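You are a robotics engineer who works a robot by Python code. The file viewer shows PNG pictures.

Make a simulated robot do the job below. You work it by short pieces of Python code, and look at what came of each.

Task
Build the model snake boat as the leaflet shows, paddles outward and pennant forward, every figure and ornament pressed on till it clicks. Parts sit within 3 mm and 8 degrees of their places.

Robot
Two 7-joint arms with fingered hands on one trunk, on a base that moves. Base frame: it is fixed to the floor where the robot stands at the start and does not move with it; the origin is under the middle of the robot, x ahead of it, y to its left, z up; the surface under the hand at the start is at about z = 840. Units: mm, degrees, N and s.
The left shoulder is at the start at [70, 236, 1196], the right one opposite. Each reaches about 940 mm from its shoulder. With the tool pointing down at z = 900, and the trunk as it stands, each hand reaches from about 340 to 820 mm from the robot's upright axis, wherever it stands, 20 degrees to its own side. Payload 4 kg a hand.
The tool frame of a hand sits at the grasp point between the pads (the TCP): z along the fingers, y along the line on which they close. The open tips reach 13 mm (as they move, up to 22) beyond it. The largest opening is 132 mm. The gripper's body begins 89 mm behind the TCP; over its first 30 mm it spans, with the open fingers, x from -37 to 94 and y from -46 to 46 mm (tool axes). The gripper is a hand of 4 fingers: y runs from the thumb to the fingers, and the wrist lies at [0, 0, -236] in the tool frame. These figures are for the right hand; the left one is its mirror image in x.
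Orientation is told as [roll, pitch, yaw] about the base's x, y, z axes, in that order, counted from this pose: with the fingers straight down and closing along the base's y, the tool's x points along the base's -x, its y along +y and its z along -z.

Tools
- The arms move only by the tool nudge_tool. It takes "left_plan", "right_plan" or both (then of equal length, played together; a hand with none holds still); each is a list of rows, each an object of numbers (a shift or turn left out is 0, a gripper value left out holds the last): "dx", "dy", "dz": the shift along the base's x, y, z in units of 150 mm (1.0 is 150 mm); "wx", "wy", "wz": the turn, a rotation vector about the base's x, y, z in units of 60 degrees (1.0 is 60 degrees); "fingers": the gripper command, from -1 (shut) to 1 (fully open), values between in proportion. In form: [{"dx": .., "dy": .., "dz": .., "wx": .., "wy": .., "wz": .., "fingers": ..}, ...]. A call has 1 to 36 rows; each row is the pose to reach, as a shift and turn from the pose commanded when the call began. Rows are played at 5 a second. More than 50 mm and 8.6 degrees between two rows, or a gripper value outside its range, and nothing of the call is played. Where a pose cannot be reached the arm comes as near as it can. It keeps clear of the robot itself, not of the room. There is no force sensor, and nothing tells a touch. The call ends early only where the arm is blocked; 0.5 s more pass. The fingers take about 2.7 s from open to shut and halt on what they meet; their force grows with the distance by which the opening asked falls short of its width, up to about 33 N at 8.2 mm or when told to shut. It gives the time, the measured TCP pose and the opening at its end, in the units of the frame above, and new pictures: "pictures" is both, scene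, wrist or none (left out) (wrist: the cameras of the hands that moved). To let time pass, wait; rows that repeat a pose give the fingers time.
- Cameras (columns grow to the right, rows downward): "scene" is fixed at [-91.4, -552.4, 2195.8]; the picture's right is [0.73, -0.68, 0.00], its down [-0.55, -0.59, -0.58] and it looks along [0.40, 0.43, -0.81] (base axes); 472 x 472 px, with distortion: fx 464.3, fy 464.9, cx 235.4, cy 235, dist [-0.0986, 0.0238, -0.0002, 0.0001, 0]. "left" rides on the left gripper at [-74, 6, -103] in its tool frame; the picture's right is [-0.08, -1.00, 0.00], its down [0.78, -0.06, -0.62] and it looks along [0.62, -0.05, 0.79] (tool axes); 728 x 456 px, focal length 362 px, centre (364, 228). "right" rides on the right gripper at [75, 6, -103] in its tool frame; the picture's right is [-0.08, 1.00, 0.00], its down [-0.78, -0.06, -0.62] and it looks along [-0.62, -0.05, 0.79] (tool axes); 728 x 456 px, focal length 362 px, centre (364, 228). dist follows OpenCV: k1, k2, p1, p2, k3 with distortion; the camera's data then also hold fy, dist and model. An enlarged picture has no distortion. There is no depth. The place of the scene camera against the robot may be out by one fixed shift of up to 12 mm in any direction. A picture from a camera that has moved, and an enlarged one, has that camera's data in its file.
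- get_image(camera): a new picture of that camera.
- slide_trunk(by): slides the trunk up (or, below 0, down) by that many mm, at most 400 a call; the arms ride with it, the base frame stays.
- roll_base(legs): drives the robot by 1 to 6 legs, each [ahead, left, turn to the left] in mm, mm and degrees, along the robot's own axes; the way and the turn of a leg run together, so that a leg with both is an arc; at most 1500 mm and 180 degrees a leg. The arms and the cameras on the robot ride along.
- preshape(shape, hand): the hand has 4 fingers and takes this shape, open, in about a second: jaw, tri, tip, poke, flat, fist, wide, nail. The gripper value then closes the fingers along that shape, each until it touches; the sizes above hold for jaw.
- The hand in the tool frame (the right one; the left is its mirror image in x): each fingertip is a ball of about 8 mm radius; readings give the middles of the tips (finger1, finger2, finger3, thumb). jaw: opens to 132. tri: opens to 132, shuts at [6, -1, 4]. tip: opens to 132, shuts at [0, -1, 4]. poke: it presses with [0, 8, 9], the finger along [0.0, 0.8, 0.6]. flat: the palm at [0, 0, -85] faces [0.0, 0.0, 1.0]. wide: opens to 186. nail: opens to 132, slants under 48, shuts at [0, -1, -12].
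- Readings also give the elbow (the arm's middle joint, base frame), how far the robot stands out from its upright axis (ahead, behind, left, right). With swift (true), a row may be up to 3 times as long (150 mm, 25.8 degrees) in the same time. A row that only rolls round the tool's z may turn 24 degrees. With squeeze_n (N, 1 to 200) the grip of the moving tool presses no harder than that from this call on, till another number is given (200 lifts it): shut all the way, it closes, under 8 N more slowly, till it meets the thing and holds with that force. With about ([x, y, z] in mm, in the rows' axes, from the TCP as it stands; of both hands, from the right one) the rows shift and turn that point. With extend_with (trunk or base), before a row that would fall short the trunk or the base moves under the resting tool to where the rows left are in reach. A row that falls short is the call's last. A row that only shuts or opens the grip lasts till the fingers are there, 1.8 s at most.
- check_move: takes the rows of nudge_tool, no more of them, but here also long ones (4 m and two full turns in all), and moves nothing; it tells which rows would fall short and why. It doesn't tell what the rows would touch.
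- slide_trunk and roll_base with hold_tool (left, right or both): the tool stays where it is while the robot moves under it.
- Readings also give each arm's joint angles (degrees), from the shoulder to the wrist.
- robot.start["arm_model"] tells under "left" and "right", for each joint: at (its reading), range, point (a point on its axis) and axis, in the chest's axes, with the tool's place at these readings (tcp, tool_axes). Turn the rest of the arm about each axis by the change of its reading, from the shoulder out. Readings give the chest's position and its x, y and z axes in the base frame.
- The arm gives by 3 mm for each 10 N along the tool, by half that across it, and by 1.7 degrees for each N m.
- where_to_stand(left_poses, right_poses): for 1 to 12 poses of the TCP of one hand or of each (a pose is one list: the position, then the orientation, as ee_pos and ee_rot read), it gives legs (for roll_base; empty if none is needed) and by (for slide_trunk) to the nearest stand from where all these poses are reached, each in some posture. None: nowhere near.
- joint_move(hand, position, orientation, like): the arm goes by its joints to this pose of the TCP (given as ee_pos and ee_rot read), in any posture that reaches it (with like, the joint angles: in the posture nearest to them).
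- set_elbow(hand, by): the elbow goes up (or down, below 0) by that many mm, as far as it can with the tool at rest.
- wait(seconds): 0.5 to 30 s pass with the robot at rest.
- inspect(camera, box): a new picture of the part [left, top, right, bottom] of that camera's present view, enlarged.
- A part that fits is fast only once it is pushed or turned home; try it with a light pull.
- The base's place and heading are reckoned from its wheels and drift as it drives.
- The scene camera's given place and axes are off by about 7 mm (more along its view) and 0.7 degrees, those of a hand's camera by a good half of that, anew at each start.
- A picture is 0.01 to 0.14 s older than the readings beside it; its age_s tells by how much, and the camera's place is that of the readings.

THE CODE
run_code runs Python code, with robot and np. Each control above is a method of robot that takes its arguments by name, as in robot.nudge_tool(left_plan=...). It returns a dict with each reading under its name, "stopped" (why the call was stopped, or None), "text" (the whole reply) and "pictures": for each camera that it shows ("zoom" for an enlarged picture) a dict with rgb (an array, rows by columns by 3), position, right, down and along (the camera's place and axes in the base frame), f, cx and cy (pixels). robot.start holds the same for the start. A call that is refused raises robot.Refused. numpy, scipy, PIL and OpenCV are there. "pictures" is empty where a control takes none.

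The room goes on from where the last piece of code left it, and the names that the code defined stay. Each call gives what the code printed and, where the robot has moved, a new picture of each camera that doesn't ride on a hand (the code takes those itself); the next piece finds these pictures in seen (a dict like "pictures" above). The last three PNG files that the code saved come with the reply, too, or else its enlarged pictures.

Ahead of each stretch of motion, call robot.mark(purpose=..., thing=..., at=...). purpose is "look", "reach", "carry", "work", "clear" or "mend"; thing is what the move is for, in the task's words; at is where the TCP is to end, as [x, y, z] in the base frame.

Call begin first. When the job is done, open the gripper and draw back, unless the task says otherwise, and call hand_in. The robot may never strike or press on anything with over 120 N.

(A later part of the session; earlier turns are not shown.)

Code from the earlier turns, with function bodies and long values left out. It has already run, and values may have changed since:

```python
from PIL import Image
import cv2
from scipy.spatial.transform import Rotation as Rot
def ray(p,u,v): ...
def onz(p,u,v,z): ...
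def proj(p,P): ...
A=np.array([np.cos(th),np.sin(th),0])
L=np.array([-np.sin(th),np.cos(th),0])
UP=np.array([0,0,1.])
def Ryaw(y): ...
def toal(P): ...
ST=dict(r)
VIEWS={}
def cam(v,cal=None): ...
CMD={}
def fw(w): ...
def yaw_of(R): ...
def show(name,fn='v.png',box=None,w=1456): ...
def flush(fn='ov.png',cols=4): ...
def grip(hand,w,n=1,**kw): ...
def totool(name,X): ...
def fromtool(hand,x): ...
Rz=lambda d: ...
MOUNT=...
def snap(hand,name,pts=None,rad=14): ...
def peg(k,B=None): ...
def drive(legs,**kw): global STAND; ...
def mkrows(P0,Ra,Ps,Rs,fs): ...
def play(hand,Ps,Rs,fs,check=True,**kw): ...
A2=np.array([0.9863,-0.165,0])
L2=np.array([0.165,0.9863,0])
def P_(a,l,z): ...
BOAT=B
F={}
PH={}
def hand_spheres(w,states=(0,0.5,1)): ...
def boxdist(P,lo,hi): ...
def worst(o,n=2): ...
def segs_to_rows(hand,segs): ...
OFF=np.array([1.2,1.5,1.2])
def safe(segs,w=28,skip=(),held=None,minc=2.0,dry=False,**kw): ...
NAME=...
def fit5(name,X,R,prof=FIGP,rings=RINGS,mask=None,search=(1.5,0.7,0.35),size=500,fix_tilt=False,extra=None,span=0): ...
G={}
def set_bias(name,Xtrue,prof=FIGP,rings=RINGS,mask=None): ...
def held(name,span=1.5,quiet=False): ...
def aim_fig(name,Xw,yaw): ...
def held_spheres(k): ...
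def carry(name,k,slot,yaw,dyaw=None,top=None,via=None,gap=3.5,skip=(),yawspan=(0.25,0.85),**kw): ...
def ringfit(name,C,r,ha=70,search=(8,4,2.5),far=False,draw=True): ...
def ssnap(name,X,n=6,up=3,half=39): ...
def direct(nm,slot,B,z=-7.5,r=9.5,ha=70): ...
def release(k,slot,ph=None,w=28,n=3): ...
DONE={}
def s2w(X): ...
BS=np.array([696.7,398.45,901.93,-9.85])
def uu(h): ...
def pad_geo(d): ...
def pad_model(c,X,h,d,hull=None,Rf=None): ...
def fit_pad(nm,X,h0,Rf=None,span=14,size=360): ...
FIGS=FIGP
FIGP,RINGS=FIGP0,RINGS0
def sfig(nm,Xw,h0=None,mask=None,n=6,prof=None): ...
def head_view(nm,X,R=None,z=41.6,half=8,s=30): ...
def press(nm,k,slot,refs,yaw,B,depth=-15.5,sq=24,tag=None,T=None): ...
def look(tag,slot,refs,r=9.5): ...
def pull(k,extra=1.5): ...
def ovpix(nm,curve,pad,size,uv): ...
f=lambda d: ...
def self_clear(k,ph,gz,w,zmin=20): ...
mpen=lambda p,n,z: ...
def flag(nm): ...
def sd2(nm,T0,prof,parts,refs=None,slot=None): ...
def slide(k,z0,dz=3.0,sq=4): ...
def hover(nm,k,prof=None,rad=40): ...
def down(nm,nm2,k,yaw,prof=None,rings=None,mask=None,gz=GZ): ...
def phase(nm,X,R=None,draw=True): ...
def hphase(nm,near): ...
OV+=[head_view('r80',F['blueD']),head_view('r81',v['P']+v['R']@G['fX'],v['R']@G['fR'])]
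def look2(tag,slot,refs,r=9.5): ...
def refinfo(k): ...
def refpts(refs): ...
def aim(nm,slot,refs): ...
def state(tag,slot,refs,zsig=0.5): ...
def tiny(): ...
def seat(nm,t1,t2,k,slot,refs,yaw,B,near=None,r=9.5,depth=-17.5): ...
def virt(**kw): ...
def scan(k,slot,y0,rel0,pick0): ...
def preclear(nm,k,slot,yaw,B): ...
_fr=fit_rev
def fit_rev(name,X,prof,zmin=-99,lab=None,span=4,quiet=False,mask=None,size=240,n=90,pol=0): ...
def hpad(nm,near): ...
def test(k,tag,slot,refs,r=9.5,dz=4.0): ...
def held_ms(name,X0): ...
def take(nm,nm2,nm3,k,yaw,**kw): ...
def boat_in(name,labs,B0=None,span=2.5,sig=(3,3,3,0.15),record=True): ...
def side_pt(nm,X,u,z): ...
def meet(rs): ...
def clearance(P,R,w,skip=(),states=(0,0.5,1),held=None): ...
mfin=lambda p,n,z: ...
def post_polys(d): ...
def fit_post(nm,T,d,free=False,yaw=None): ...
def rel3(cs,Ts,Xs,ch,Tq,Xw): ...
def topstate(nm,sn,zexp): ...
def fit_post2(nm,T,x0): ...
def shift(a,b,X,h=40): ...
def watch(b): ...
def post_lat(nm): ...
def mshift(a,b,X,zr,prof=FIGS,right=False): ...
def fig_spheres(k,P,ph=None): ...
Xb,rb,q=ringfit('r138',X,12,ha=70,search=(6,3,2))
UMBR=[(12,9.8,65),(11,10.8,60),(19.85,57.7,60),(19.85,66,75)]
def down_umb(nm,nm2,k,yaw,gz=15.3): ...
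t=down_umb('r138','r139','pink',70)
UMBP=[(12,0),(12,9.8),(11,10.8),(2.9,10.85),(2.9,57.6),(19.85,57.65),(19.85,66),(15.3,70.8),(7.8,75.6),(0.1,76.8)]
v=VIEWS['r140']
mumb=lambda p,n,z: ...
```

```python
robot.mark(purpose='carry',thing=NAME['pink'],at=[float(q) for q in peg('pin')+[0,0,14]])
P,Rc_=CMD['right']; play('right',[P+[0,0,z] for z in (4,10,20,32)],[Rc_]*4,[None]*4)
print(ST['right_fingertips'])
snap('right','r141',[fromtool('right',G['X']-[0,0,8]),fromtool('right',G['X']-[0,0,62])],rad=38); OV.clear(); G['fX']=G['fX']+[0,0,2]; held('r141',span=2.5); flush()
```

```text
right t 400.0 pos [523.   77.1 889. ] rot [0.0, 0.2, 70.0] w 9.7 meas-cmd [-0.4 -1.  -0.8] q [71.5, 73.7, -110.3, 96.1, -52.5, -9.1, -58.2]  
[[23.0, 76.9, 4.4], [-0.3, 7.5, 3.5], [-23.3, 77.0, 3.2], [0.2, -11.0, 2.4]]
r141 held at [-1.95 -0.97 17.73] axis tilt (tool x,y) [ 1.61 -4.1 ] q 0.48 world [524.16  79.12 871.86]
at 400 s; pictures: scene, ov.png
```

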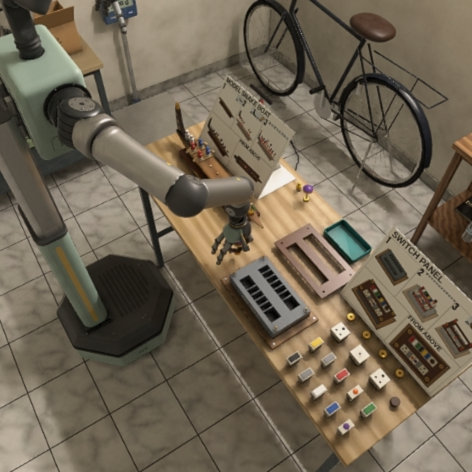

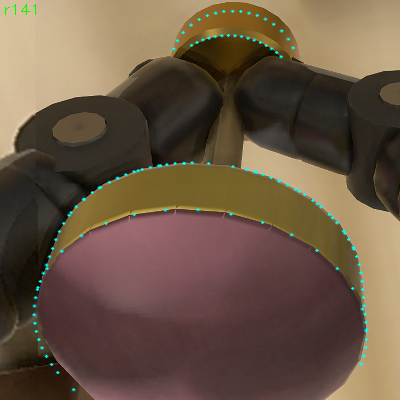

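```python
G['rings']=[(12,9.8,50),(11,10.8,45),(19.85,57.7,60),(19.85,66,75)]
def held_umb(name,zs=(-2,0,2,4),txs=(-2,0,2)):
    v=VIEWS[name]; best=[]; fX0,fR0=G['fX'].copy(),G['fR'].copy(); top=fX0+fR0[:,2]*62
    for dz in zs:
        for tx in txs:
            fR=Rot.from_rotvec([0,np.radians(tx),0]).as_matrix()@fR0; lo=(top-MOUNT['right'][0]); lo/=lo[2]
            fX=top+lo*dz*0.5-fR[:,2]*62
            n0=len(OV); Xa,Ra,q=fit5(name,v['P']+v['R']@fX,v['R']@fR,G['prof'],G['rings'],mask=G['mask'],span=0,size=100); del OV[n0:]
            c=cam(name); Y,rr,q2=ringfit(name,Xa,12,50,search=(14,6,3),draw=False); e=np.linalg.norm(proj(c,Xa+(Y-Xa)+0)-proj(c,Xa))
            best.append((q+0.05*min(e,20),v['R'].T@(Xa-v['P']),v['R'].T@Ra))
    best.sort(key=lambda t:t[0]); print([(round(float(b[0]),2),b[1].round(1).tolist()) for b in best[:4]]); G['fX'],G['fR']=best[0][1:]; held(name,span=0)
OV.clear(); held_umb('r141'); OV[-1]=cv2.resize(OV[-1],(700,700)); flush()
```

```text
[(0.67, [-0.3, -0.4, 18.4]), (0.69, [-0.3, -0.4, 18.4]), (0.7, [-0.3, -0.4, 18.4]), (0.71, [-0.3, -0.4, 18.4])]
r141 held at [-0.54 -0.54 18.83] axis tilt (tool x,y) [-0.12 -4.51] q 0.52 world [523.28  77.95 870.77]
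at 400 s; pictures: ov.png
```

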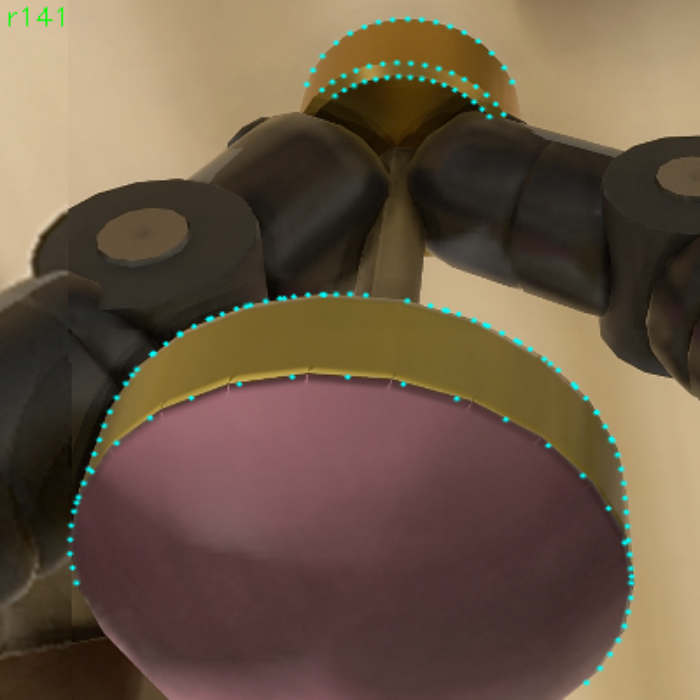

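```python
def carry2(name,k,slot,yaw,via,gap=4,dyaw=None,**kw):
    Pn,Rn=aim_fig(name,peg(slot)+[0,0,gap],yaw); Pn=Pn-(VIEWS[name]['cmd'][0]-VIEWS[name]['P'])+OFF
    s=dict(pts=via+[Pn+[0,0,34],Pn],Rend=Rn,yawspan=(0.1,0.8),vmax=32,wmax=8.4)
    if dyaw is not None: s['dyaw']=dyaw
    return safe([s],w=ST['right_width']+2,skip=(k,slot),held=held_spheres(k),**kw)
preclear('r141','pink','pin',78,BOAT)
P=CMD['right'][0]
carry2('r141','pink','pin',78,via=[P+[0,0,40],np.array([555,200,975.]),np.array([660,395,995.])])
snap('right','r142',[fromtool('right',G['X']-[0,0,8]),fromtool('right',G['X']-[0,0,62]),peg('sin'),peg('pur')],rad=34); OV.clear(); held_umb('r142')
refs=['sin']; B=boat_in('r142',refs,span=3.5,sig=(3,3,0.7,0.1)); v=VIEWS['r142']; print('fig - peg',(v['P']+v['R']@G['X']-peg('pin',B)).round(2)); flush(); show('r142',w=1000)
```

```text
at the press [('hull', 2.5), ('redB', 23.2), ('bench', 30.0)]
rows 23 clear [('hull', 10.9), ('redB', 25.3), ('bench', 27.7)]
right t 405.6 pos [706.2 428.8 930. ] rot [-4.5, -0.4, 78.0] w 9.8 meas-cmd [-2.1 -0.8 -0.7] q [80.5, 22.6, -109.7, 89.4, -64.6, -12.7, -20.2]  
[(0.54, [-0.3, -0.4, 18.3]), (0.55, [-0.3, -0.4, 18.2]), (0.57, [-0.3, -0.4, 18.3]), (0.57, [-0.3, -0.4, 18.3])]
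r142 held at [-0.55 -0.54 18.78] axis tilt (tool x,y) [-0.12 -4.56] q 0.60 world [707.73 428.85 911.41]
r142 boat [700.06 378.36 915.73  -9.8 ] d [-0.62 -0.65 -0.01  0.  ] {'sin': 0.0}
fig - peg [-0.84  1.23  4.68]
at 406 s; pictures: scene, ov.png, v.png
```

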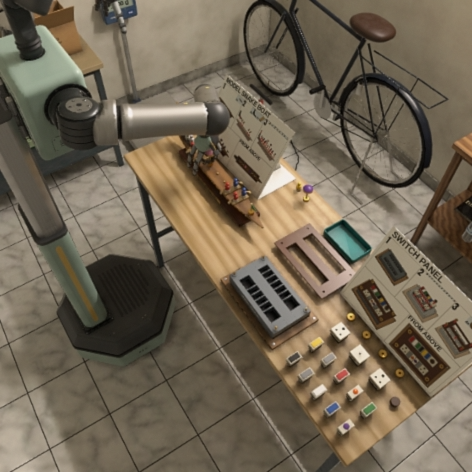

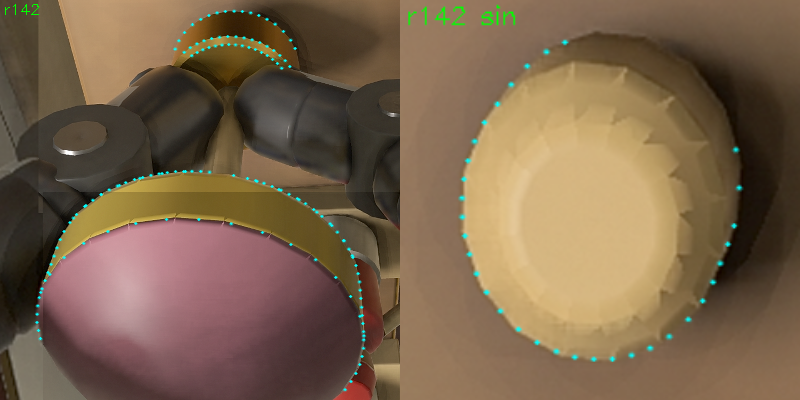

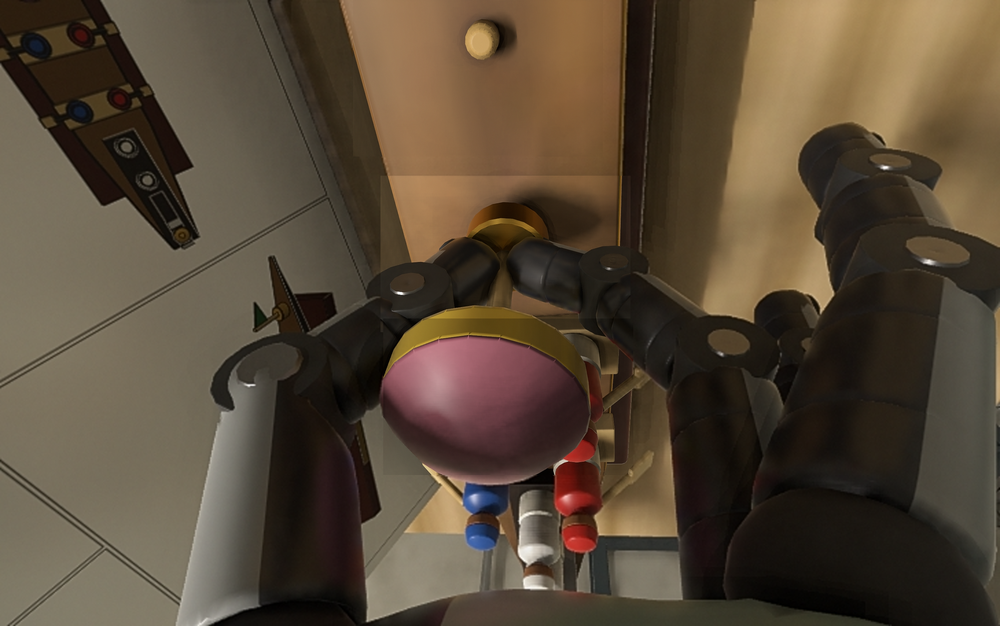

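```python
def look_umb(tag,slot,refs,dz=0):
    G['fX']=G['fX']+[0,0,dz]; G['X']=G['X']+[0,0,dz]
    snap('right',tag,[fromtool('right',G['X']-[0,0,8]),fromtool('right',G['X']-[0,0,62])]+refpts(refs),rad=34); OV.clear(); held_umb(tag,zs=(-3,-1,1,3))
    B=boat_in(tag,refs,G['B'],span=2,sig=(3,3,0.5,0.05)); v=VIEWS[tag]; e=v['P']+v['R']@G['X']-peg(slot,B); G['d']=e[2]
    print('   part - peg',e.round(2),'tilt in world',np.degrees((v['R']@G['ax'])[:2]).round(2),'cmd depth',round((CMD['right'][0]-G['P0'])[2],2),'force ~%.0f N'%((-7-(G['X0z']-G['X'][2])-(CMD['right'][0]-G['P0'])[2])/0.3))
    direct(tag,slot,B,-6.7,12,50)
press('r142','pink','pin',refs,78,B,depth=-17.5,sq=18); print(ST['right_fingertips'])
look_umb('r143','pin',refs,-1.5); flush()
```

```text
right t 407.5 pos [707.9 427.9 918.8] rot [-4.7, 0.2, 77.8] w 10.4 meas-cmd [-1.2 -0.6 10.3] q [79.2, 21.3, -110.3, 86.6, -63.6, -13.3, -21.4]  
[[23.0, 76.9, 4.4], [-0.3, 7.5, 3.5], [-23.3, 77.0, 3.2], [-0.2, -11.1, 1.5]]
[(0.67, [-0.1, -0.1, 17.1]), (0.67, [-0.2, -0.1, 17.5]), (0.68, [-0.3, -0.2, 17.6]), (0.68, [-0.3, -0.2, 17.6])]
r143 held at [-0.48 -0.26 17.98] axis tilt (tool x,y) [ 0.29 -4.81] q 0.60 world [709.87 428.14 900.35]
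r143 boat [701.37 378.86 915.74  -9.8 ] d [1.31 0.51 0.01 0.  ] {'sin': 0.0}
   part - peg [-0.01  0.01 -6.38] tilt in world [-0.02 -0.09] cmd depth -17.5 force ~32 N
   bottom edge: depth -6.52 r 11.89 lat 0.09 q 0.29
at 408 s; pictures: scene, ov.png
```

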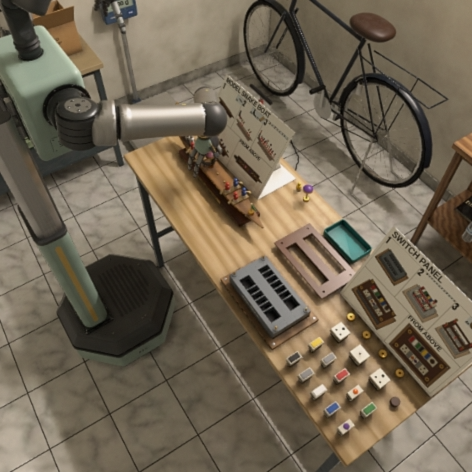

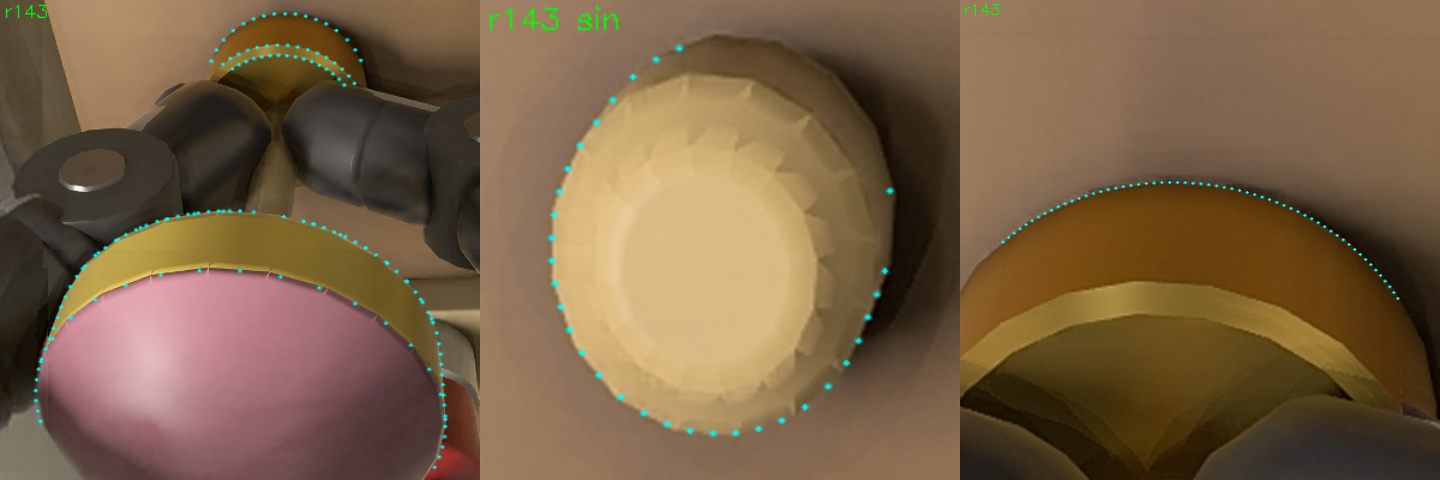

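```python
def test_umb(k,tag,slot,refs,dz=4.5):
    zn=-7.0-(G['X0z']-G['X'][2]); z1=G['X'][2]
    robot.mark(purpose='work',thing=NAME[k],at=[float(q) for q in G['P0']-OFF+[0,0,zn+dz]])
    slide(k,zn,dz=dz,sq=3); look_umb(tag,slot,refs,dz*0.7); print('   tips slid %.1f'%(G['X'][2]-z1)); tiny()
test_umb('pink','r144','pin',refs)
```

```text
right t 408.4 pos [707.9 427.9 919.2] rot [-4.6, 0.3, 77.9] w 9.8 meas-cmd [-1.2 -0.6  1. ] q [79.4, 21.5, -110.2, 87.3, -64.0, -13.2, -21.0]  
right t 409.4 pos [708.  427.9 920.6] rot [-4.6, 0.5, 77.9] w 7.6 meas-cmd [-1.1 -0.6 -2.1] q [79.6, 21.7, -110.0, 87.8, -64.4, -13.3, -20.7]  
[(0.53, [-0.6, 0.5, 20.2]), (0.53, [-0.7, 0.5, 20.4]), (0.56, [-0.6, 0.5, 20.3]), (0.58, [-0.6, 0.5, 20.3])]
r144 held at [-0.86  0.41 20.78] axis tilt (tool x,y) [ 0.4  -4.65] q 0.52 world [708.74 428.37 899.88]
r144 boat [700.22 378.98 915.73  -9.8 ] d [0.17 0.62 0.   0.  ] {'sin': 0.0}
   part - peg [ 0.    0.12 -6.86] tilt in world [0.02 0.03] cmd depth -3.3 force ~-6 N
   bottom edge: depth -7.02 r 11.79 lat 0.10 q 0.33
   tips slid 2.8
at 409 s; pictures: scene, ov.png
```

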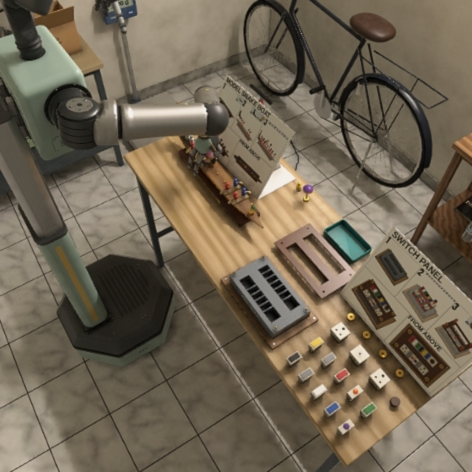

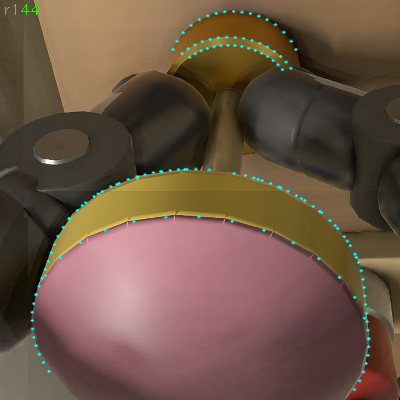

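```python
release('pink','pin',w=56,n=4)
OV.clear(); ssnap('sc24',(F['singer']+F['purple'])/2,n=9)
for k,pf in [('singer',FIGS),('purple',[(r,z*0.985) for r,z in UMBP])]:
    X=fit_rev('sc24',s2w(F[k]),pf,zmin=-1,span=8,size=400,n=160); print(k,(X-s2w(F[k])).round(1),toal(F[k]))
for nm in ['r88','r82']:
    X=_fr(nm,F['singer'],FIGP,zmin=-1,span=8,size=400)
X=_fr('r88',F['purple'],UMBP,zmin=-1,span=8,size=400,n=200,mask=lambda p,n,z:z<40); OV[:]=OV[:3]+OV[-1:]
flush(); Image.fromarray(VIEWS['sc24']['rgb']).resize((800,800)).save('s.png')
print({k:ST[k] for k in ST if 'base' in k or 'trunk' in k or 'stands' in k})
```

```text
right t 412.0 pos [708.8 427.  921.5] rot [-4.5, 0.5, 77.9] w 55.2 meas-cmd [-0.3 -1.5 -1.2] q [79.7, 21.7, -110.0, 87.8, -64.4, -13.2, -20.8]  
   tips [[23.3, 100.8, -11.3], [0.3, 35.6, 5.1], [-22.4, 102.0, -12.1], [-0.4, -36.8, 4.0]]
sc24 None [908.23 162.46 827.19] q 0.36
singer [ 1.  -0.7  0. ] [877.7 284.7 841. ]
sc24 None [893.54 108.67 827.19] q 0.50
purple [2.3 0.3 0. ] [870.5 228.1 841. ]
r88 None [908.12 144.84 841.  ] q 0.62
r82 None [909.46 143.75 841.  ] q 0.56
r88 None [892.98  90.75 841.  ] q 0.48
{'trunk travel left (down, up)': [-905.0, 35.0], 'stands out': [595.0, 288.0, 527.0, 414.0]}
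at 412 s; pictures: scene, ov.png, s.png
```

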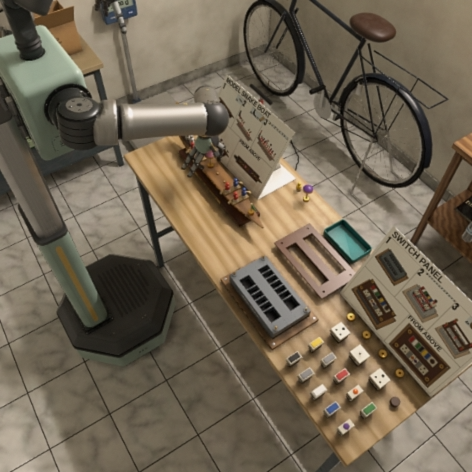

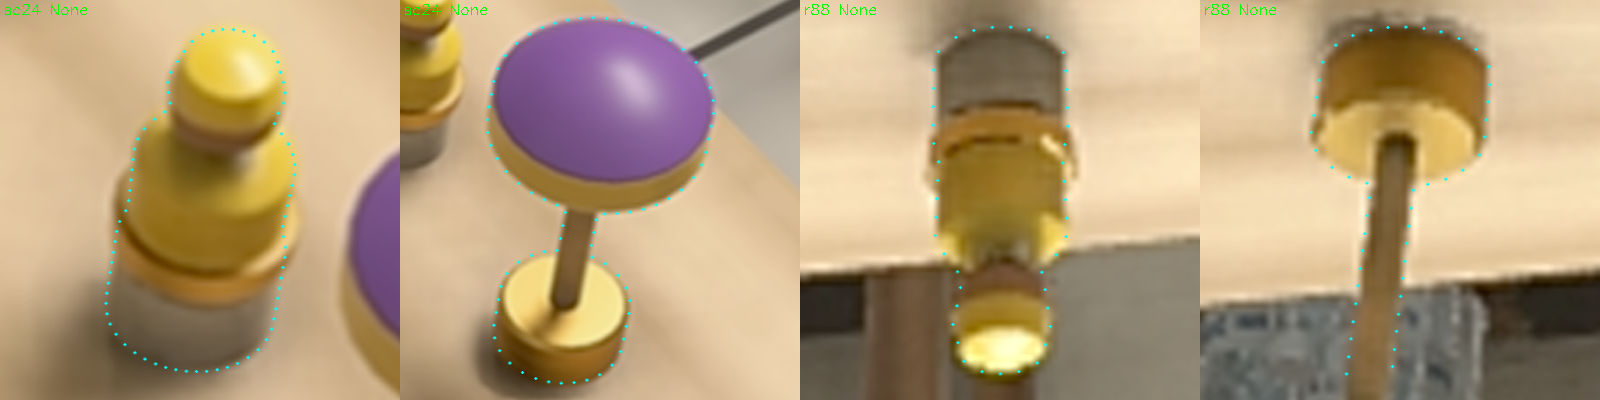

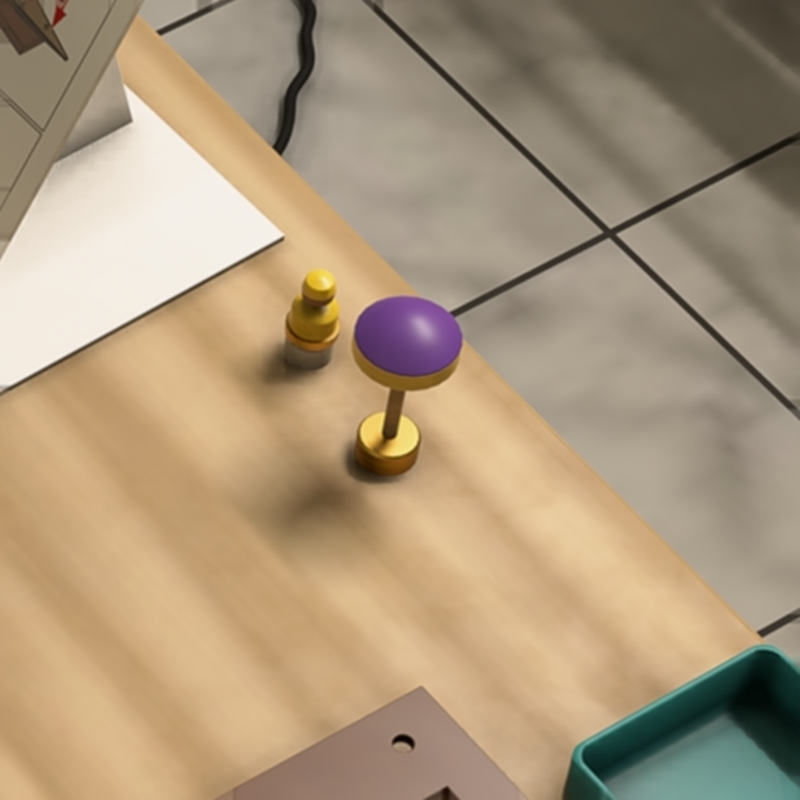

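```python
F['singer']=np.array([910.,144.2,841]); F['purple']=np.array([894.5,90,841]); PH['singer']=PH['purple']=None
def plane_of(nm,a,b,s):
    c=cam(nm); n=np.cross(ray(c,a[0]*s,a[1]*s),ray(c,b[0]*s,b[1]*s)); return n/np.linalg.norm(n),c['position']
pl=[plane_of('r88',(583,362),(606,645),2912/1100),plane_of('r94',(512,345),(598,650),2912/1100),plane_of('r135',(510,348),(580,588),2912/1000),plane_of('r82',(735,400),(741,850),2)]
for z in (841,950,1050,1150):
    A_=np.array([n[:2] for n,p in pl]); b=np.array([n@p-n[2]*z for n,p in pl]); x=np.linalg.lstsq(A_,b,rcond=None)[0]; print(z,toal(np.r_[x,z]),(A_@x-b).round(1))
print('foot',toal(onz(cam('r123'),968*2912/1200,89*2912/1200,841)))
for y in (30,40,50,60,80): print(y,worst(clearance(F['singer']+[0,0,22],Ryaw(y),28,('singer',)),3),'|',worst(clearance(F['purple']+[0,0,22],Ryaw(y),56,('singer','purple')),2))
poses=[[*(F['singer']+[0,0,z]),0,0,45] for z in (20,110)]+[[*(F['purple']+[0,0,z]),0,0,70] for z in (20,130)]+[[*(peg(k)+[0,0,z]),0,0,80] for k in('sin','pur') for z in (0,110)]
print(robot.where_to_stand(right_poses=[[float(q) for q in p] for p in poses])['text']); print(ST['robot x, y, heading'])
```

```text
841 [705.9 334.3 841. ] [ 2.3 -0.9  0.5 -1.9]
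950 [767.4 331.3 950. ] [ 0.   2.5 -2.4 -0.2]
1050 [ 823.8  328.5 1050. ] [-2.   5.6 -5.   1.5]
1150 [ 880.2  325.7 1150. ] [-4.1  8.7 -7.7  3.1]
foot [715.7 328.5 841. ]
30 [('leaflet', -126.4), ('purple', 6.5), ('plinth', 105.6)] | [('leaflet', 6.3), ('plinth', 99.6)]
40 [('leaflet', -115.8), ('purple', 14.3), ('plinth', 95.9)] | [('leaflet', 15.9), ('plinth', 90.0)]
50 [('leaflet', -106.3), ('purple', 21.4), ('plinth', 89.1)] | [('leaflet', 28.0), ('plinth', 83.1)]
60 [('leaflet', -83.7), ('purple', 27.7), ('plinth', 85.2)] | [('leaflet', 42.4), ('plinth', 79.3)]
80 [('leaflet', 12.4), ('purple', 28.2), ('plinth', 86.7)] | [('leaflet', 68.4), ('plinth', 81.0)]
legs: [[225.0, -150.0, 0.0]]
by: 0.0
[205.4, 608.2, -8.7]
at 412 s; pictures: scene
```

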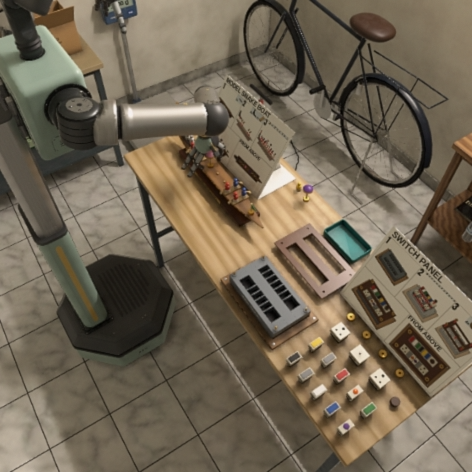

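```python
ssnap('sc25',np.array([900,270,980.]),n=4,half=50); im=VIEWS['sc25']['rgb'].copy(); c=cam('sc25')
def w2(a,l,z): return s2w(A2*a+L2*l+UP*z)+[1.3,0,0]
for z in range(841,1200,50):
    u=proj(c,w2(709+(z-841)*0.565,331,z)).astype(int); cv2.circle(im,tuple(int(q) for q in u),4,(0,255,255),-1); cv2.putText(im,str(z),(int(u[0])+8,int(u[1])),0,0.7,(0,255,255),2)
Image.fromarray(im).resize((1100,1100)).save('s.png'); print(A2,L2,A,L)
```

```text
[ 0.9863 -0.165   0.    ] [0.165  0.9863 0.    ] [ 0.98768834 -0.15643447  0.        ] [0.15643447 0.98768834 0.        ]
at 412 s; pictures: s.png
```

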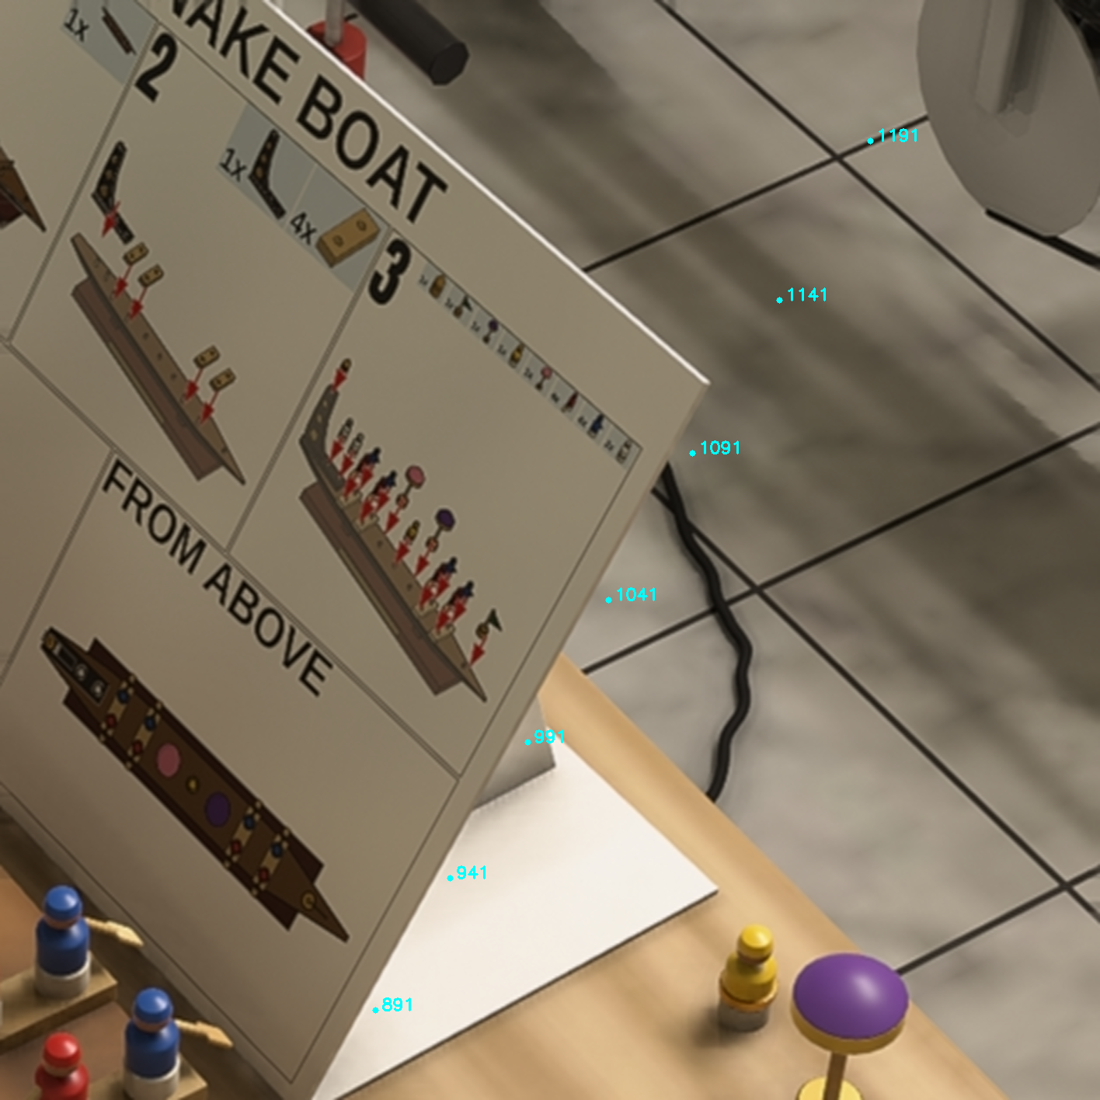

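```python
def sw(u,v,z):
    Q=onz(c,u*1416/1100,v*1416/1100,z-13.81); W=BOAT[:3]+Rz(BOAT[3]-BS[3])@(Q-[1.3,0,0]-BS[:3]); return toal(W)
c=cam('sc25')
print('plate',sw(718,889,843),sw(330,1098,843),'support',sw(555,767,843),sw(480,805,843))
for z in (1090,1100,1110,1120): print('top corner',sw(709,381,z),709+(z-841)*0.565)
def wrist_spheres(): return np.array([[0,0,z,r] for z,r in [(-150,36),(-175,36),(-200,45),(-236,55),(-270,50)]])
def leaf_clear(W,r_):
    a=W@A; l=W@L; z=W[:,2]; e=np.array([0.492,0.871]); n=np.array([0.871,-0.492])
    s=(a-707)*e[0]+(z-841)*e[1]; t=(a-707)*n[0]+(z-841)*n[1]
    d1=boxdist(np.c_[s,l,t],np.array([0,327,-3]),np.array([315,775,8]))
    d2=boxdist(np.c_[a,l,z],np.array([705,327,841]),np.array([905,775,844]))
    d3=boxdist(np.c_[a,l,z],np.array([760,395,841]),np.array([905,700,1100]))
    return (np.minimum(np.minimum(d1,d2),d3)-r_).min()
_cl2=clearance
def clearance(P,R,w,skip=(),states=(0,0.5,1),held=None):
    out=_cl2(P,R,w,skip,states,held); Hs=np.vstack([hand_spheres(w,states),wrist_spheres()]+([held] if held is not None else []))
    out['leaflet']=leaf_clear(P+Hs[:,:3]@R.T,Hs[:,3]); return out
def Rlean(yaw,p): return Ryaw(yaw)@Rot.from_rotvec([0,np.radians(-p),0]).as_matrix()
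print((Rlean(45,12)@[0,0,-236]).round(),toal(Rlean(45,12)@[0,0,-236]))
for y in (40,45,50,55):
    for p in (8,12,16):
        R_=Rlean(y,p); Pq=F['singer']+[0,0,19]-R_@[0,-1,4]
        print(y,p,worst(clearance(Pq,R_,30,('singer',)),2),worst(clearance(Pq+[0,0,42],R_,30,('singer',),states=(0,)),2))
```

```text
plate [906.  335.2 843. ] [729.1 332.9 843. ] support [893.6 417.9 843. ] [858.7 417.9 843. ]
top corner [ 879.6  348.5 1090. ] 849.685
top corner [ 871.7  340.2 1100. ] 855.335
top corner [ 863.9  332.  1110. ] 860.985
top corner [ 856.1  323.7 1120. ] 866.635
[-35. -35. 231.] [-28.8 -39.7 230.8]
40 8 [('leaflet', 6.6), ('purple', 8.7)] [('leaflet', 6.7), ('purple', 15.2)]
40 12 [('leaflet', 5.2), ('purple', 6.0)] [('leaflet', 12.6), ('purple', 14.4)]
40 16 [('purple', 3.2), ('leaflet', 3.8)] [('leaflet', 13.1), ('purple', 13.6)]
45 8 [('leaflet', 10.2), ('purple', 12.5)] [('leaflet', 8.9), ('purple', 17.4)]
45 12 [('leaflet', 9.9), ('purple', 9.9)] [('leaflet', 9.4), ('purple', 16.7)]
45 16 [('purple', 7.0), ('leaflet', 8.7)] [('leaflet', 10.1), ('purple', 15.8)]
50 8 [('leaflet', 10.2), ('purple', 16.4)] [('leaflet', 9.4), ('purple', 19.7)]
50 12 [('leaflet', 11.8), ('purple', 13.8)] [('leaflet', 10.2), ('purple', 19.0)]
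50 16 [('purple', 10.7), ('leaflet', 13.3)] [('leaflet', 11.1), ('purple', 18.2)]
55 8 [('leaflet', 10.2), ('purple', 20.0)] [('leaflet', 12.1), ('purple', 21.9)]
55 12 [('leaflet', 11.8), ('purple', 17.7)] [('leaflet', 15.4), ('purple', 21.3)]
55 16 [('leaflet', 13.3), ('purple', 14.4)] [('leaflet', 15.8), ('purple', 20.6)]
at 412 s; pictures: none, as the robot has not moved
```

```python
def chkR(poses,vmax=150):
    P0_,Ra=CMD['right']; PP=[];RR=[]; Pp,Rp=P0_,Ra
    for Pq,Rq in poses:
        w=Rot.from_matrix(Rq@Rp.T).as_rotvec(); n=max(1,int(np.ceil(np.linalg.norm(Pq-Pp)/vmax)))
        for i in range(1,n+1): PP.append(Pp+(Pq-Pp)*i/n); RR.append(Rot.from_rotvec(w*i/n).as_matrix()@Rp)
        Pp,Rp=Pq,Rq
    return str(len(PP))+' '+robot.check_move(right_plan=mkrows(P0_,Ra,PP,RR,[None]*len(PP)))['text'].split('\n')[0][:170]
Rb=Rz(-8.7)
for ah,lf,dh in [(60,-160,-170),(90,-160,-170),(90,-160,-120),(120,-160,-120),(150,-160,-60),(180,-160,0),(90,-100,-170)]:
    D=Rb@[ah,lf,0]+[0,0,dh]; R1=Rlean(50,12)
    ps=[(P_(700,270,1010),R1),(F['singer']+[0,0,100],R1),(F['singer']+[0,0,24],R1),(F['singer']+[0,0,100],R1),(P_(660,300,1020),R1),(peg('sin')+[0,0,110],Rlean(80,12)),(peg('sin')+[0,0,5],Rlean(80,12)),(peg('sin')+[0,0,100],Rlean(80,12)),(P_(700,250,1010),Ryaw(70)),(F['purple']+[0,0,125],Ryaw(70)),(F['purple']+[0,0,20],Ryaw(70)),(F['purple']+[0,0,125],Ryaw(70)),(peg('pur')+[0,0,100],Ryaw(80)),(peg('pur')+[0,0,0],Ryaw(80))]
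    print(ah,lf,dh,chkR([(p-D,r) for p,r in ps]))
```

```text
60 -160 -170 22 every row is in reach
90 -160 -170 22 every row is in reach
90 -160 -120 22 every row is in reach
120 -160 -120 22 every row is in reach
150 -160 -60 22 every row is in reach
180 -160 0 22 every row is in reach
90 -100 -170 23 every row is in reach
at 412 s; pictures: scene
```

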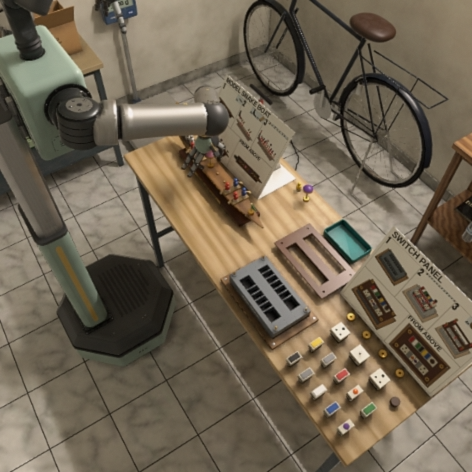

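```python
D=Rb@[170,-190,0]
print(chkR([(p-D,r) for p,r in ps]))
P=CMD['right'][0]; W1=P_(585,440,1035); R1=Ryaw(70)
best={}
for t in np.linspace(0,1,12):
    for k,d in clearance(W1+D*t,R1,56).items(): best[k]=min(best.get(k,1e9),d)
print(worst(best,3))
robot.mark(purpose='reach',thing=NAME['singer'],at=[float(q) for q in F['singer']+[0,0,26]])
safe([dict(pts=[P+[0,0,40],P+[0,0,76],W1],Rend=R1,yawspan=(0.45,1.0),width=30,wspan=0.7)],w=56,skip=('pin',))
```

```text
22 every row is in reach
[('leaflet', 51.8), ('blueD', 69.4), ('redD', 69.5)]
rows 8 clear [('pink', 6.5), ('hull', 9.6), ('redB', 24.5)]
right t 414.1 pos [ 647.7  337.3 1034.9] rot [-0.1, -0.2, 70.4] w 27.1 meas-cmd [-1.9 -0.1 -0.1] q [93.6, 41.3, -109.2, 109.6, -73.1, -3.3, -11.4]
at 414 s; pictures: scene
```

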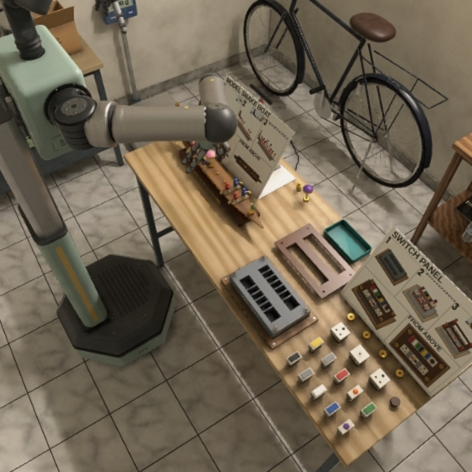

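```python
drive([[170,-190,0]])
snap('right','r145','all'); show('r145',w=1200)
c=cam('r145'); print({k:(proj(c,peg(k))*1200/2912).round() for k in ['sin','pur','b3f','b4f','pin']})
```

```text
base [340.6 400.8  -8.4] [273.7 449.1   0. ] None
right t 416.5 pos [ 786.1  128.9 1033.2] rot [0.0, 0.0, 69.9] w 29.5 meas-cmd [-0.2 -3.5 -1.8] q [93.4, 41.2, -109.1, 109.6, -73.1, -3.3, -10.9]  
left t 416.5 pos [ 804.7  676.6 1332.5] rot [0.0, 0.2, -8.4] w 131.8 meas-cmd [  2.   -5.6 229.9] q [-6.4, 141.6, 17.4, 121.3, -61.5, 44.8, -125.3]  
{'sin': array([916., 484.]), 'pur': array([921., 423.]), 'b3f': array([896., 368.]), 'b4f': array([901., 267.]), 'pin': array([911., 535.])}
at 416 s; pictures: scene, v.png
```

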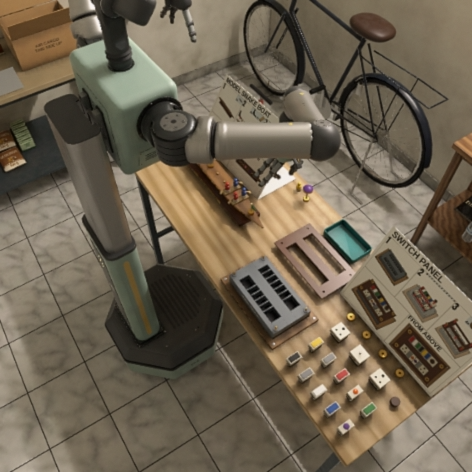

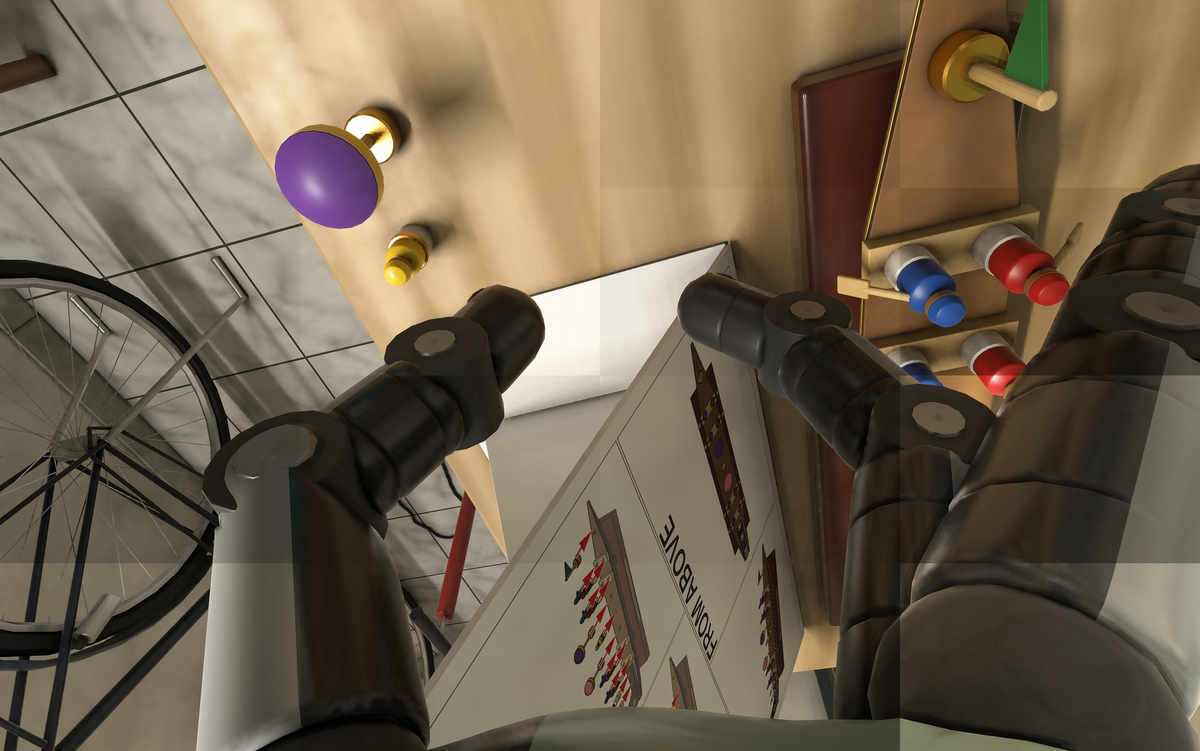

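```python
v=VIEWS['r145']; CMD['right']=(v['P']+OFF,v['R'].copy()); v['cmd']=CMD['right']
OV.clear(); B=boat_in('r145',['pennant','blueD','redC'],span=7,sig=(8,8,1,0.3))
Xs=fit_rev('r145',F['singer'],FIGP,zmin=-1,span=8,size=400); Xu=fit_rev('r145',F['purple'],UMBP,zmin=-1,span=8,size=400,n=200)
print(Xs-F['singer'],Xu-F['purple'],peg('pen',B)-peg('pen')); OV[:]=OV[1:]; flush()
c=cam('r145'); k_=2912/1200
print('stand edge',[toal(onz(c,u*k_,w*k_,843)) for u,w in [(728,241),(535,294)]],'support',[toal(onz(c,u*k_,w*k_,843)) for u,w in [(508,417),(625,391)]],'singer',toal(Xs))
print('board edge',[toal(c['position']+ray(c,u*k_,w*k_)*t) for u,w in [(430,690),(600,432)] for t in [(333-c['position']@L)/(ray(c,u*k_,w*k_)@L)]])
```

```text
r145 boat [696.59 383.37 915.5   -9.87] d [-4.08  4.36 -0.24 -0.07] {'pennant': 1.1, 'blueD': 0.2, 'redC': 1.5}
r145 None [908.29 148.56 841.  ] q 0.41
r145 None [893.02  94.23 841.  ] q 0.30
[-1.70982485  4.35664982  0.        ] [-1.47687056  4.22659903  0.        ] [-4.34642164  4.40759249 -0.2369402 ]
stand edge [array([710.3, 334.5, 843. ]), array([822. , 337.3, 843. ])] support [array([871.3, 422.1, 843. ]), array([789.9, 421.4, 843. ])] singer [873.9 288.8 841. ]
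board edge [array([ 831.4,  333. , 1064.9]), array([781.9, 333. , 974.2])]
at 416 s; pictures: ov.png
```

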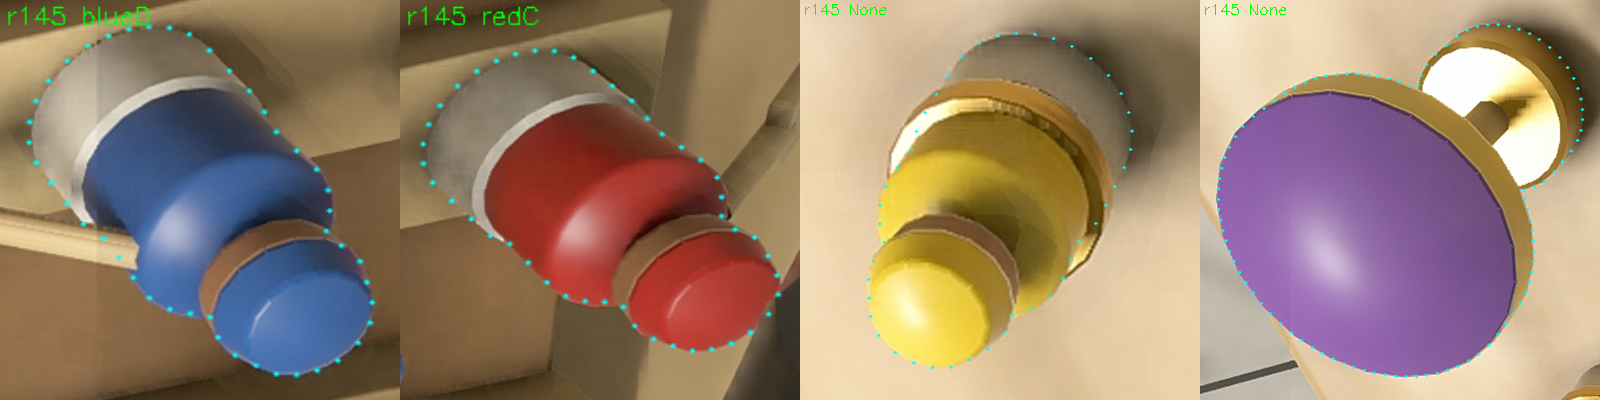

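```python
BOAT=np.r_[B[:2],915.7,B[3]]
for k,s in DONE.items(): F[k]=peg(s)-[0,0,7.5]
F['singer'],F['purple']=Xs,Xu
def leaf_clear(W,r_):
    a=W@A; l=W@L; z=W[:,2]; e=np.array([0.492,0.871]); n=np.array([0.871,-0.492])
    s=(a-704)*e[0]+(z-841)*e[1]; t=(a-704)*n[0]+(z-841)*n[1]
    d1=boxdist(np.c_[s,l,t],np.array([0,332,-3]),np.array([315,780,8]))
    d2=boxdist(np.c_[a,l,z],np.array([702,332,841]),np.array([905,780,844]))
    d3=boxdist(np.c_[a,l,z],np.array([760,410,841]),np.array([905,700,1100]))
    return (np.minimum(np.minimum(d1,d2),d3)-r_).min()
AL_=lambda a,l,z:a*A+l*L+z*UP
R1=Rlean(50,12); Ph=F['singer']+[0,0,64]-R1@[0,-1.3,4]+OFF; print(toal(Ph),toal(CMD['right'][0]))
segs=[dict(pts=[AL_(825,250,990),AL_(868,270,950),Ph],Rend=R1,width=30,yawspan=(0.1,0.8),vmax=26)]
safe(segs,w=30,dry=True)
print(worst(clearance(Ph-OFF-[0,0,42],R1,30,('singer',)),3))
```

```text
[873.3 290.4 910.1] [ 756.9  251.8 1034.2]
rows 11 clear [('leaflet', -8.5), ('purple', 18.7), ('singer', 18.7)]
[('purple', 13.5), ('leaflet', 14.8), ('plinth', 88.9)]
at 416 s; pictures: none, as the robot has not moved
```

```python
def pathclear(segs,w=30,skip=(),held=None):
    PP,RR,FF=segs_to_rows('right',segs); best={}; prev=CMD['right']
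    for P,R in zip(PP,RR):
        for t in (0.33,0.67,1):
            Pq=prev[0]+(P-prev[0])*t; Rq=Rot.from_rotvec(Rot.from_matrix(R@prev[1].T).as_rotvec()*t).as_matrix()@prev[1]
            for k,d in clearance(Pq-OFF,Rq,w,skip,held=held,states=(0,) if held is None else (0,0.5,1)).items(): best[k]=min(best.get(k,1e9),d)
        prev=(P,R)
    return len(PP),worst(best,2)
for l1,l2,z2,ys in [(235,262,950,(0.3,1.0)),(235,262,950,(0.55,1.0)),(225,255,948,(0.4,1.0)),(240,265,945,(0.65,1.0)),(220,250,948,(0.55,1.0))]:
    segs=[dict(pts=[AL_(828,l1,985),AL_(874,l2,z2),Ph],Rend=R1,width=30,yawspan=ys,vmax=26)]; print(l1,l2,z2,ys,pathclear(segs))
print([ (z,worst(clearance(Ph-OFF+[0,0,z],R1,30,states=(0,)),1)) for z in (0,10,20,40)])
```

```text
235 262 950 (0.3, 1.0) (11, [('leaflet', 2.2), ('purple', 18.1)])
235 262 950 (0.55, 1.0) (11, [('leaflet', 3.0), ('purple', 18.5)])
225 255 948 (0.4, 1.0) (12, [('leaflet', 6.6), ('purple', 16.1)])
240 265 945 (0.65, 1.0) (11, [('leaflet', 3.1), ('purple', 18.5)])
220 250 948 (0.55, 1.0) (12, [('leaflet', 8.3), ('purple', 15.2)])
[(0, [('leaflet', 9.8)]), (10, [('leaflet', 6.4)]), (20, [('leaflet', 4.0)]), (40, [('leaflet', 1.2)])]
at 416 s; pictures: none, as the robot has not moved
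```

```python
R1=Rlean(52,14); Ph=F['singer']+[0,0,63]-R1@[0,-1.3,4]+OFF
segs=[dict(pts=[AL_(828,228,985),AL_(875,256,947),Ph],Rend=R1,width=30,yawspan=(0.3,1.0),vmax=26)]; n_,w_=pathclear(segs); print(n_,w_,worst(clearance(Ph-OFF-[0,0,41],R1,30,('singer',)),3))
assert w_[0][1]>9
safe(segs,w=30)
snap('right','r146',[F['singer']+[0,0,20]],rad=40); OV.clear()
X=fit_rev('r146',F['singer'],FIGP,zmin=-1,size=600,mask=lambda p,n,z:(z<9)|(z>22),n=160); print((X-F['singer']).round(1)); F['singer']=X; flush(); show('r146',w=1000)
```

```text
12 [('leaflet', 6.9), ('purple', 16.3)] [('purple', 13.8), ('leaflet', 15.6), ('plinth', 87.6)]
Traceback (most recent call last):
  File "code240", line 3, in <module>
    assert w_[0][1]>9
           ^^^^^^^^^^
AssertionError
at 416 s; pictures: none, as the robot has not moved
```

```python
PP,RR,FF=segs_to_rows('right',segs); Hs=np.vstack([hand_spheres(30,(0,)),wrist_spheres()])
for P,R in zip(PP,RR):
    W=P-OFF+Hs[:,:3]@R.T; d=[leaf_clear(W[i:i+1],Hs[i:i+1,3]) for i in range(len(W))]; i=int(np.argmin(d)); print(toal(P-OFF),round(yaw_of(R)),round(d[i],1),Hs[i].round())
for a2,l1,l2,z2,ys in [(880,225,250,942,(0.5,1.0)),(885,225,255,940,(0.5,1.0)),(878,220,262,938,(0.6,1.0))]:
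    segs=[dict(pts=[AL_(832,l1,980),AL_(a2,l2,z2),Ph],Rend=R1,width=30,yawspan=ys,vmax=26)]; print(a2,l1,l2,z2,ys,pathclear(segs))
```

```text
[ 759.6  247.3 1030.7] 70 75.2 [ -24.  -30. -101.   16.]
[ 770.5  240.  1023.6] 70 73.0 [ -24.  -30. -101.   16.]
[ 787.3  231.5 1012.3] 70 71.7 [ -24.  -30. -101.   16.]
[ 804.5  226.5 1000.3] 70 72.1 [ -24.  -30. -101.   16.]
[821.2 225.7 988.2] 67 70.2 [-23.  80. -31.  10.]
[838.8 229.5 976.1] 65 52.6 [-23. 102. -12.   9.]
[858.4 238.9 964.1] 62 31.1 [-23. 102. -12.   9.]
[872.1 250.1 951.4] 59 15.6 [-23. 102. -12.   9.]
[874.5 261.  937.1] 57 7.0 [-23. 102. -12.   9.]
[873.9 274.9 921.8] 54 12.0 [-23. 102. -12.   9.]
[872.8 285.1 911.4] 53 15.1 [ 23. 102. -12.   9.]
[872.3 288.6 907.9] 52 12.5 [ 23. 102. -12.   9.]
880 225 250 942 (0.5, 1.0) (13, [('leaflet', 12.3), ('purple', 14.3)])
885 225 255 940 (0.5, 1.0) (13, [('leaflet', 12.5), ('purple', 17.7)])
878 220 262 938 (0.6, 1.0) (12, [('leaflet', 8.5), ('purple', 17.1)])
at 416 s; pictures: none, as the robot has not moved
```

```python
print(CMD['right'], toal(CMD['right'][0]))
```

```text
(array([ 786.94053102,  130.29664008, 1034.23077667]), array([[-3.43685317e-01, -9.39084821e-01,  3.19687199e-04],
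       [-9.39084518e-01,  3.43685463e-01,  7.55384502e-04],
       [-8.19241963e-04, -4.05987377e-05, -9.99999664e-01]])) [ 756.9  251.8 1034.2]
at 416 s; pictures: none, as the robot has not moved
```

```python
R1=Rlean(52,14); Ph=F['singer']+[0,0,63]-R1@[0,-1.3,4]+OFF
print(toal(Ph), toal(F['singer']), toal(F['purple']))
robot.mark(purpose='reach',thing='yellow figure',at=[float(q) for q in F['singer']+[0,0,26]])
segs=[dict(pts=[AL_(832,225,980),AL_(885,255,940),Ph],Rend=R1,width=30,yawspan=(0.5,1.0),vmax=26)]
safe(segs,w=30)
snap('right','r146',[F['singer']+[0,0,20],F['purple']+[0,0,8],F['purple']+[0,0,62]],rad=40); OV.clear()
X=fit_rev('r146',F['singer'],FIGP,zmin=-1,size=600,mask=lambda p,nn,z:(z<9)|(z>22),n=200); print((X-F['singer']).round(2)); flush(); show('r146')
```

```text
[873.2 290.3 909.1] [873.9 288.8 841. ] [867.3 232.8 841. ]
rows 13 clear [('leaflet', 12.5), ('purple', 17.7), ('singer', 18.0)]
right t 419.4 pos [905.1 149.5 910. ] rot [0.1, -14.0, 52.0] w 29.5 meas-cmd [-2.8 -0.6  0.9] q [75.7, 32.9, -106.5, 77.3, -50.3, -2.6, -16.7]  
r146 None [907.31 147.2  841.  ] q 0.63
[-0.98 -1.36  0.  ]
at 419 s; pictures: scene, ov.png, v.png
```

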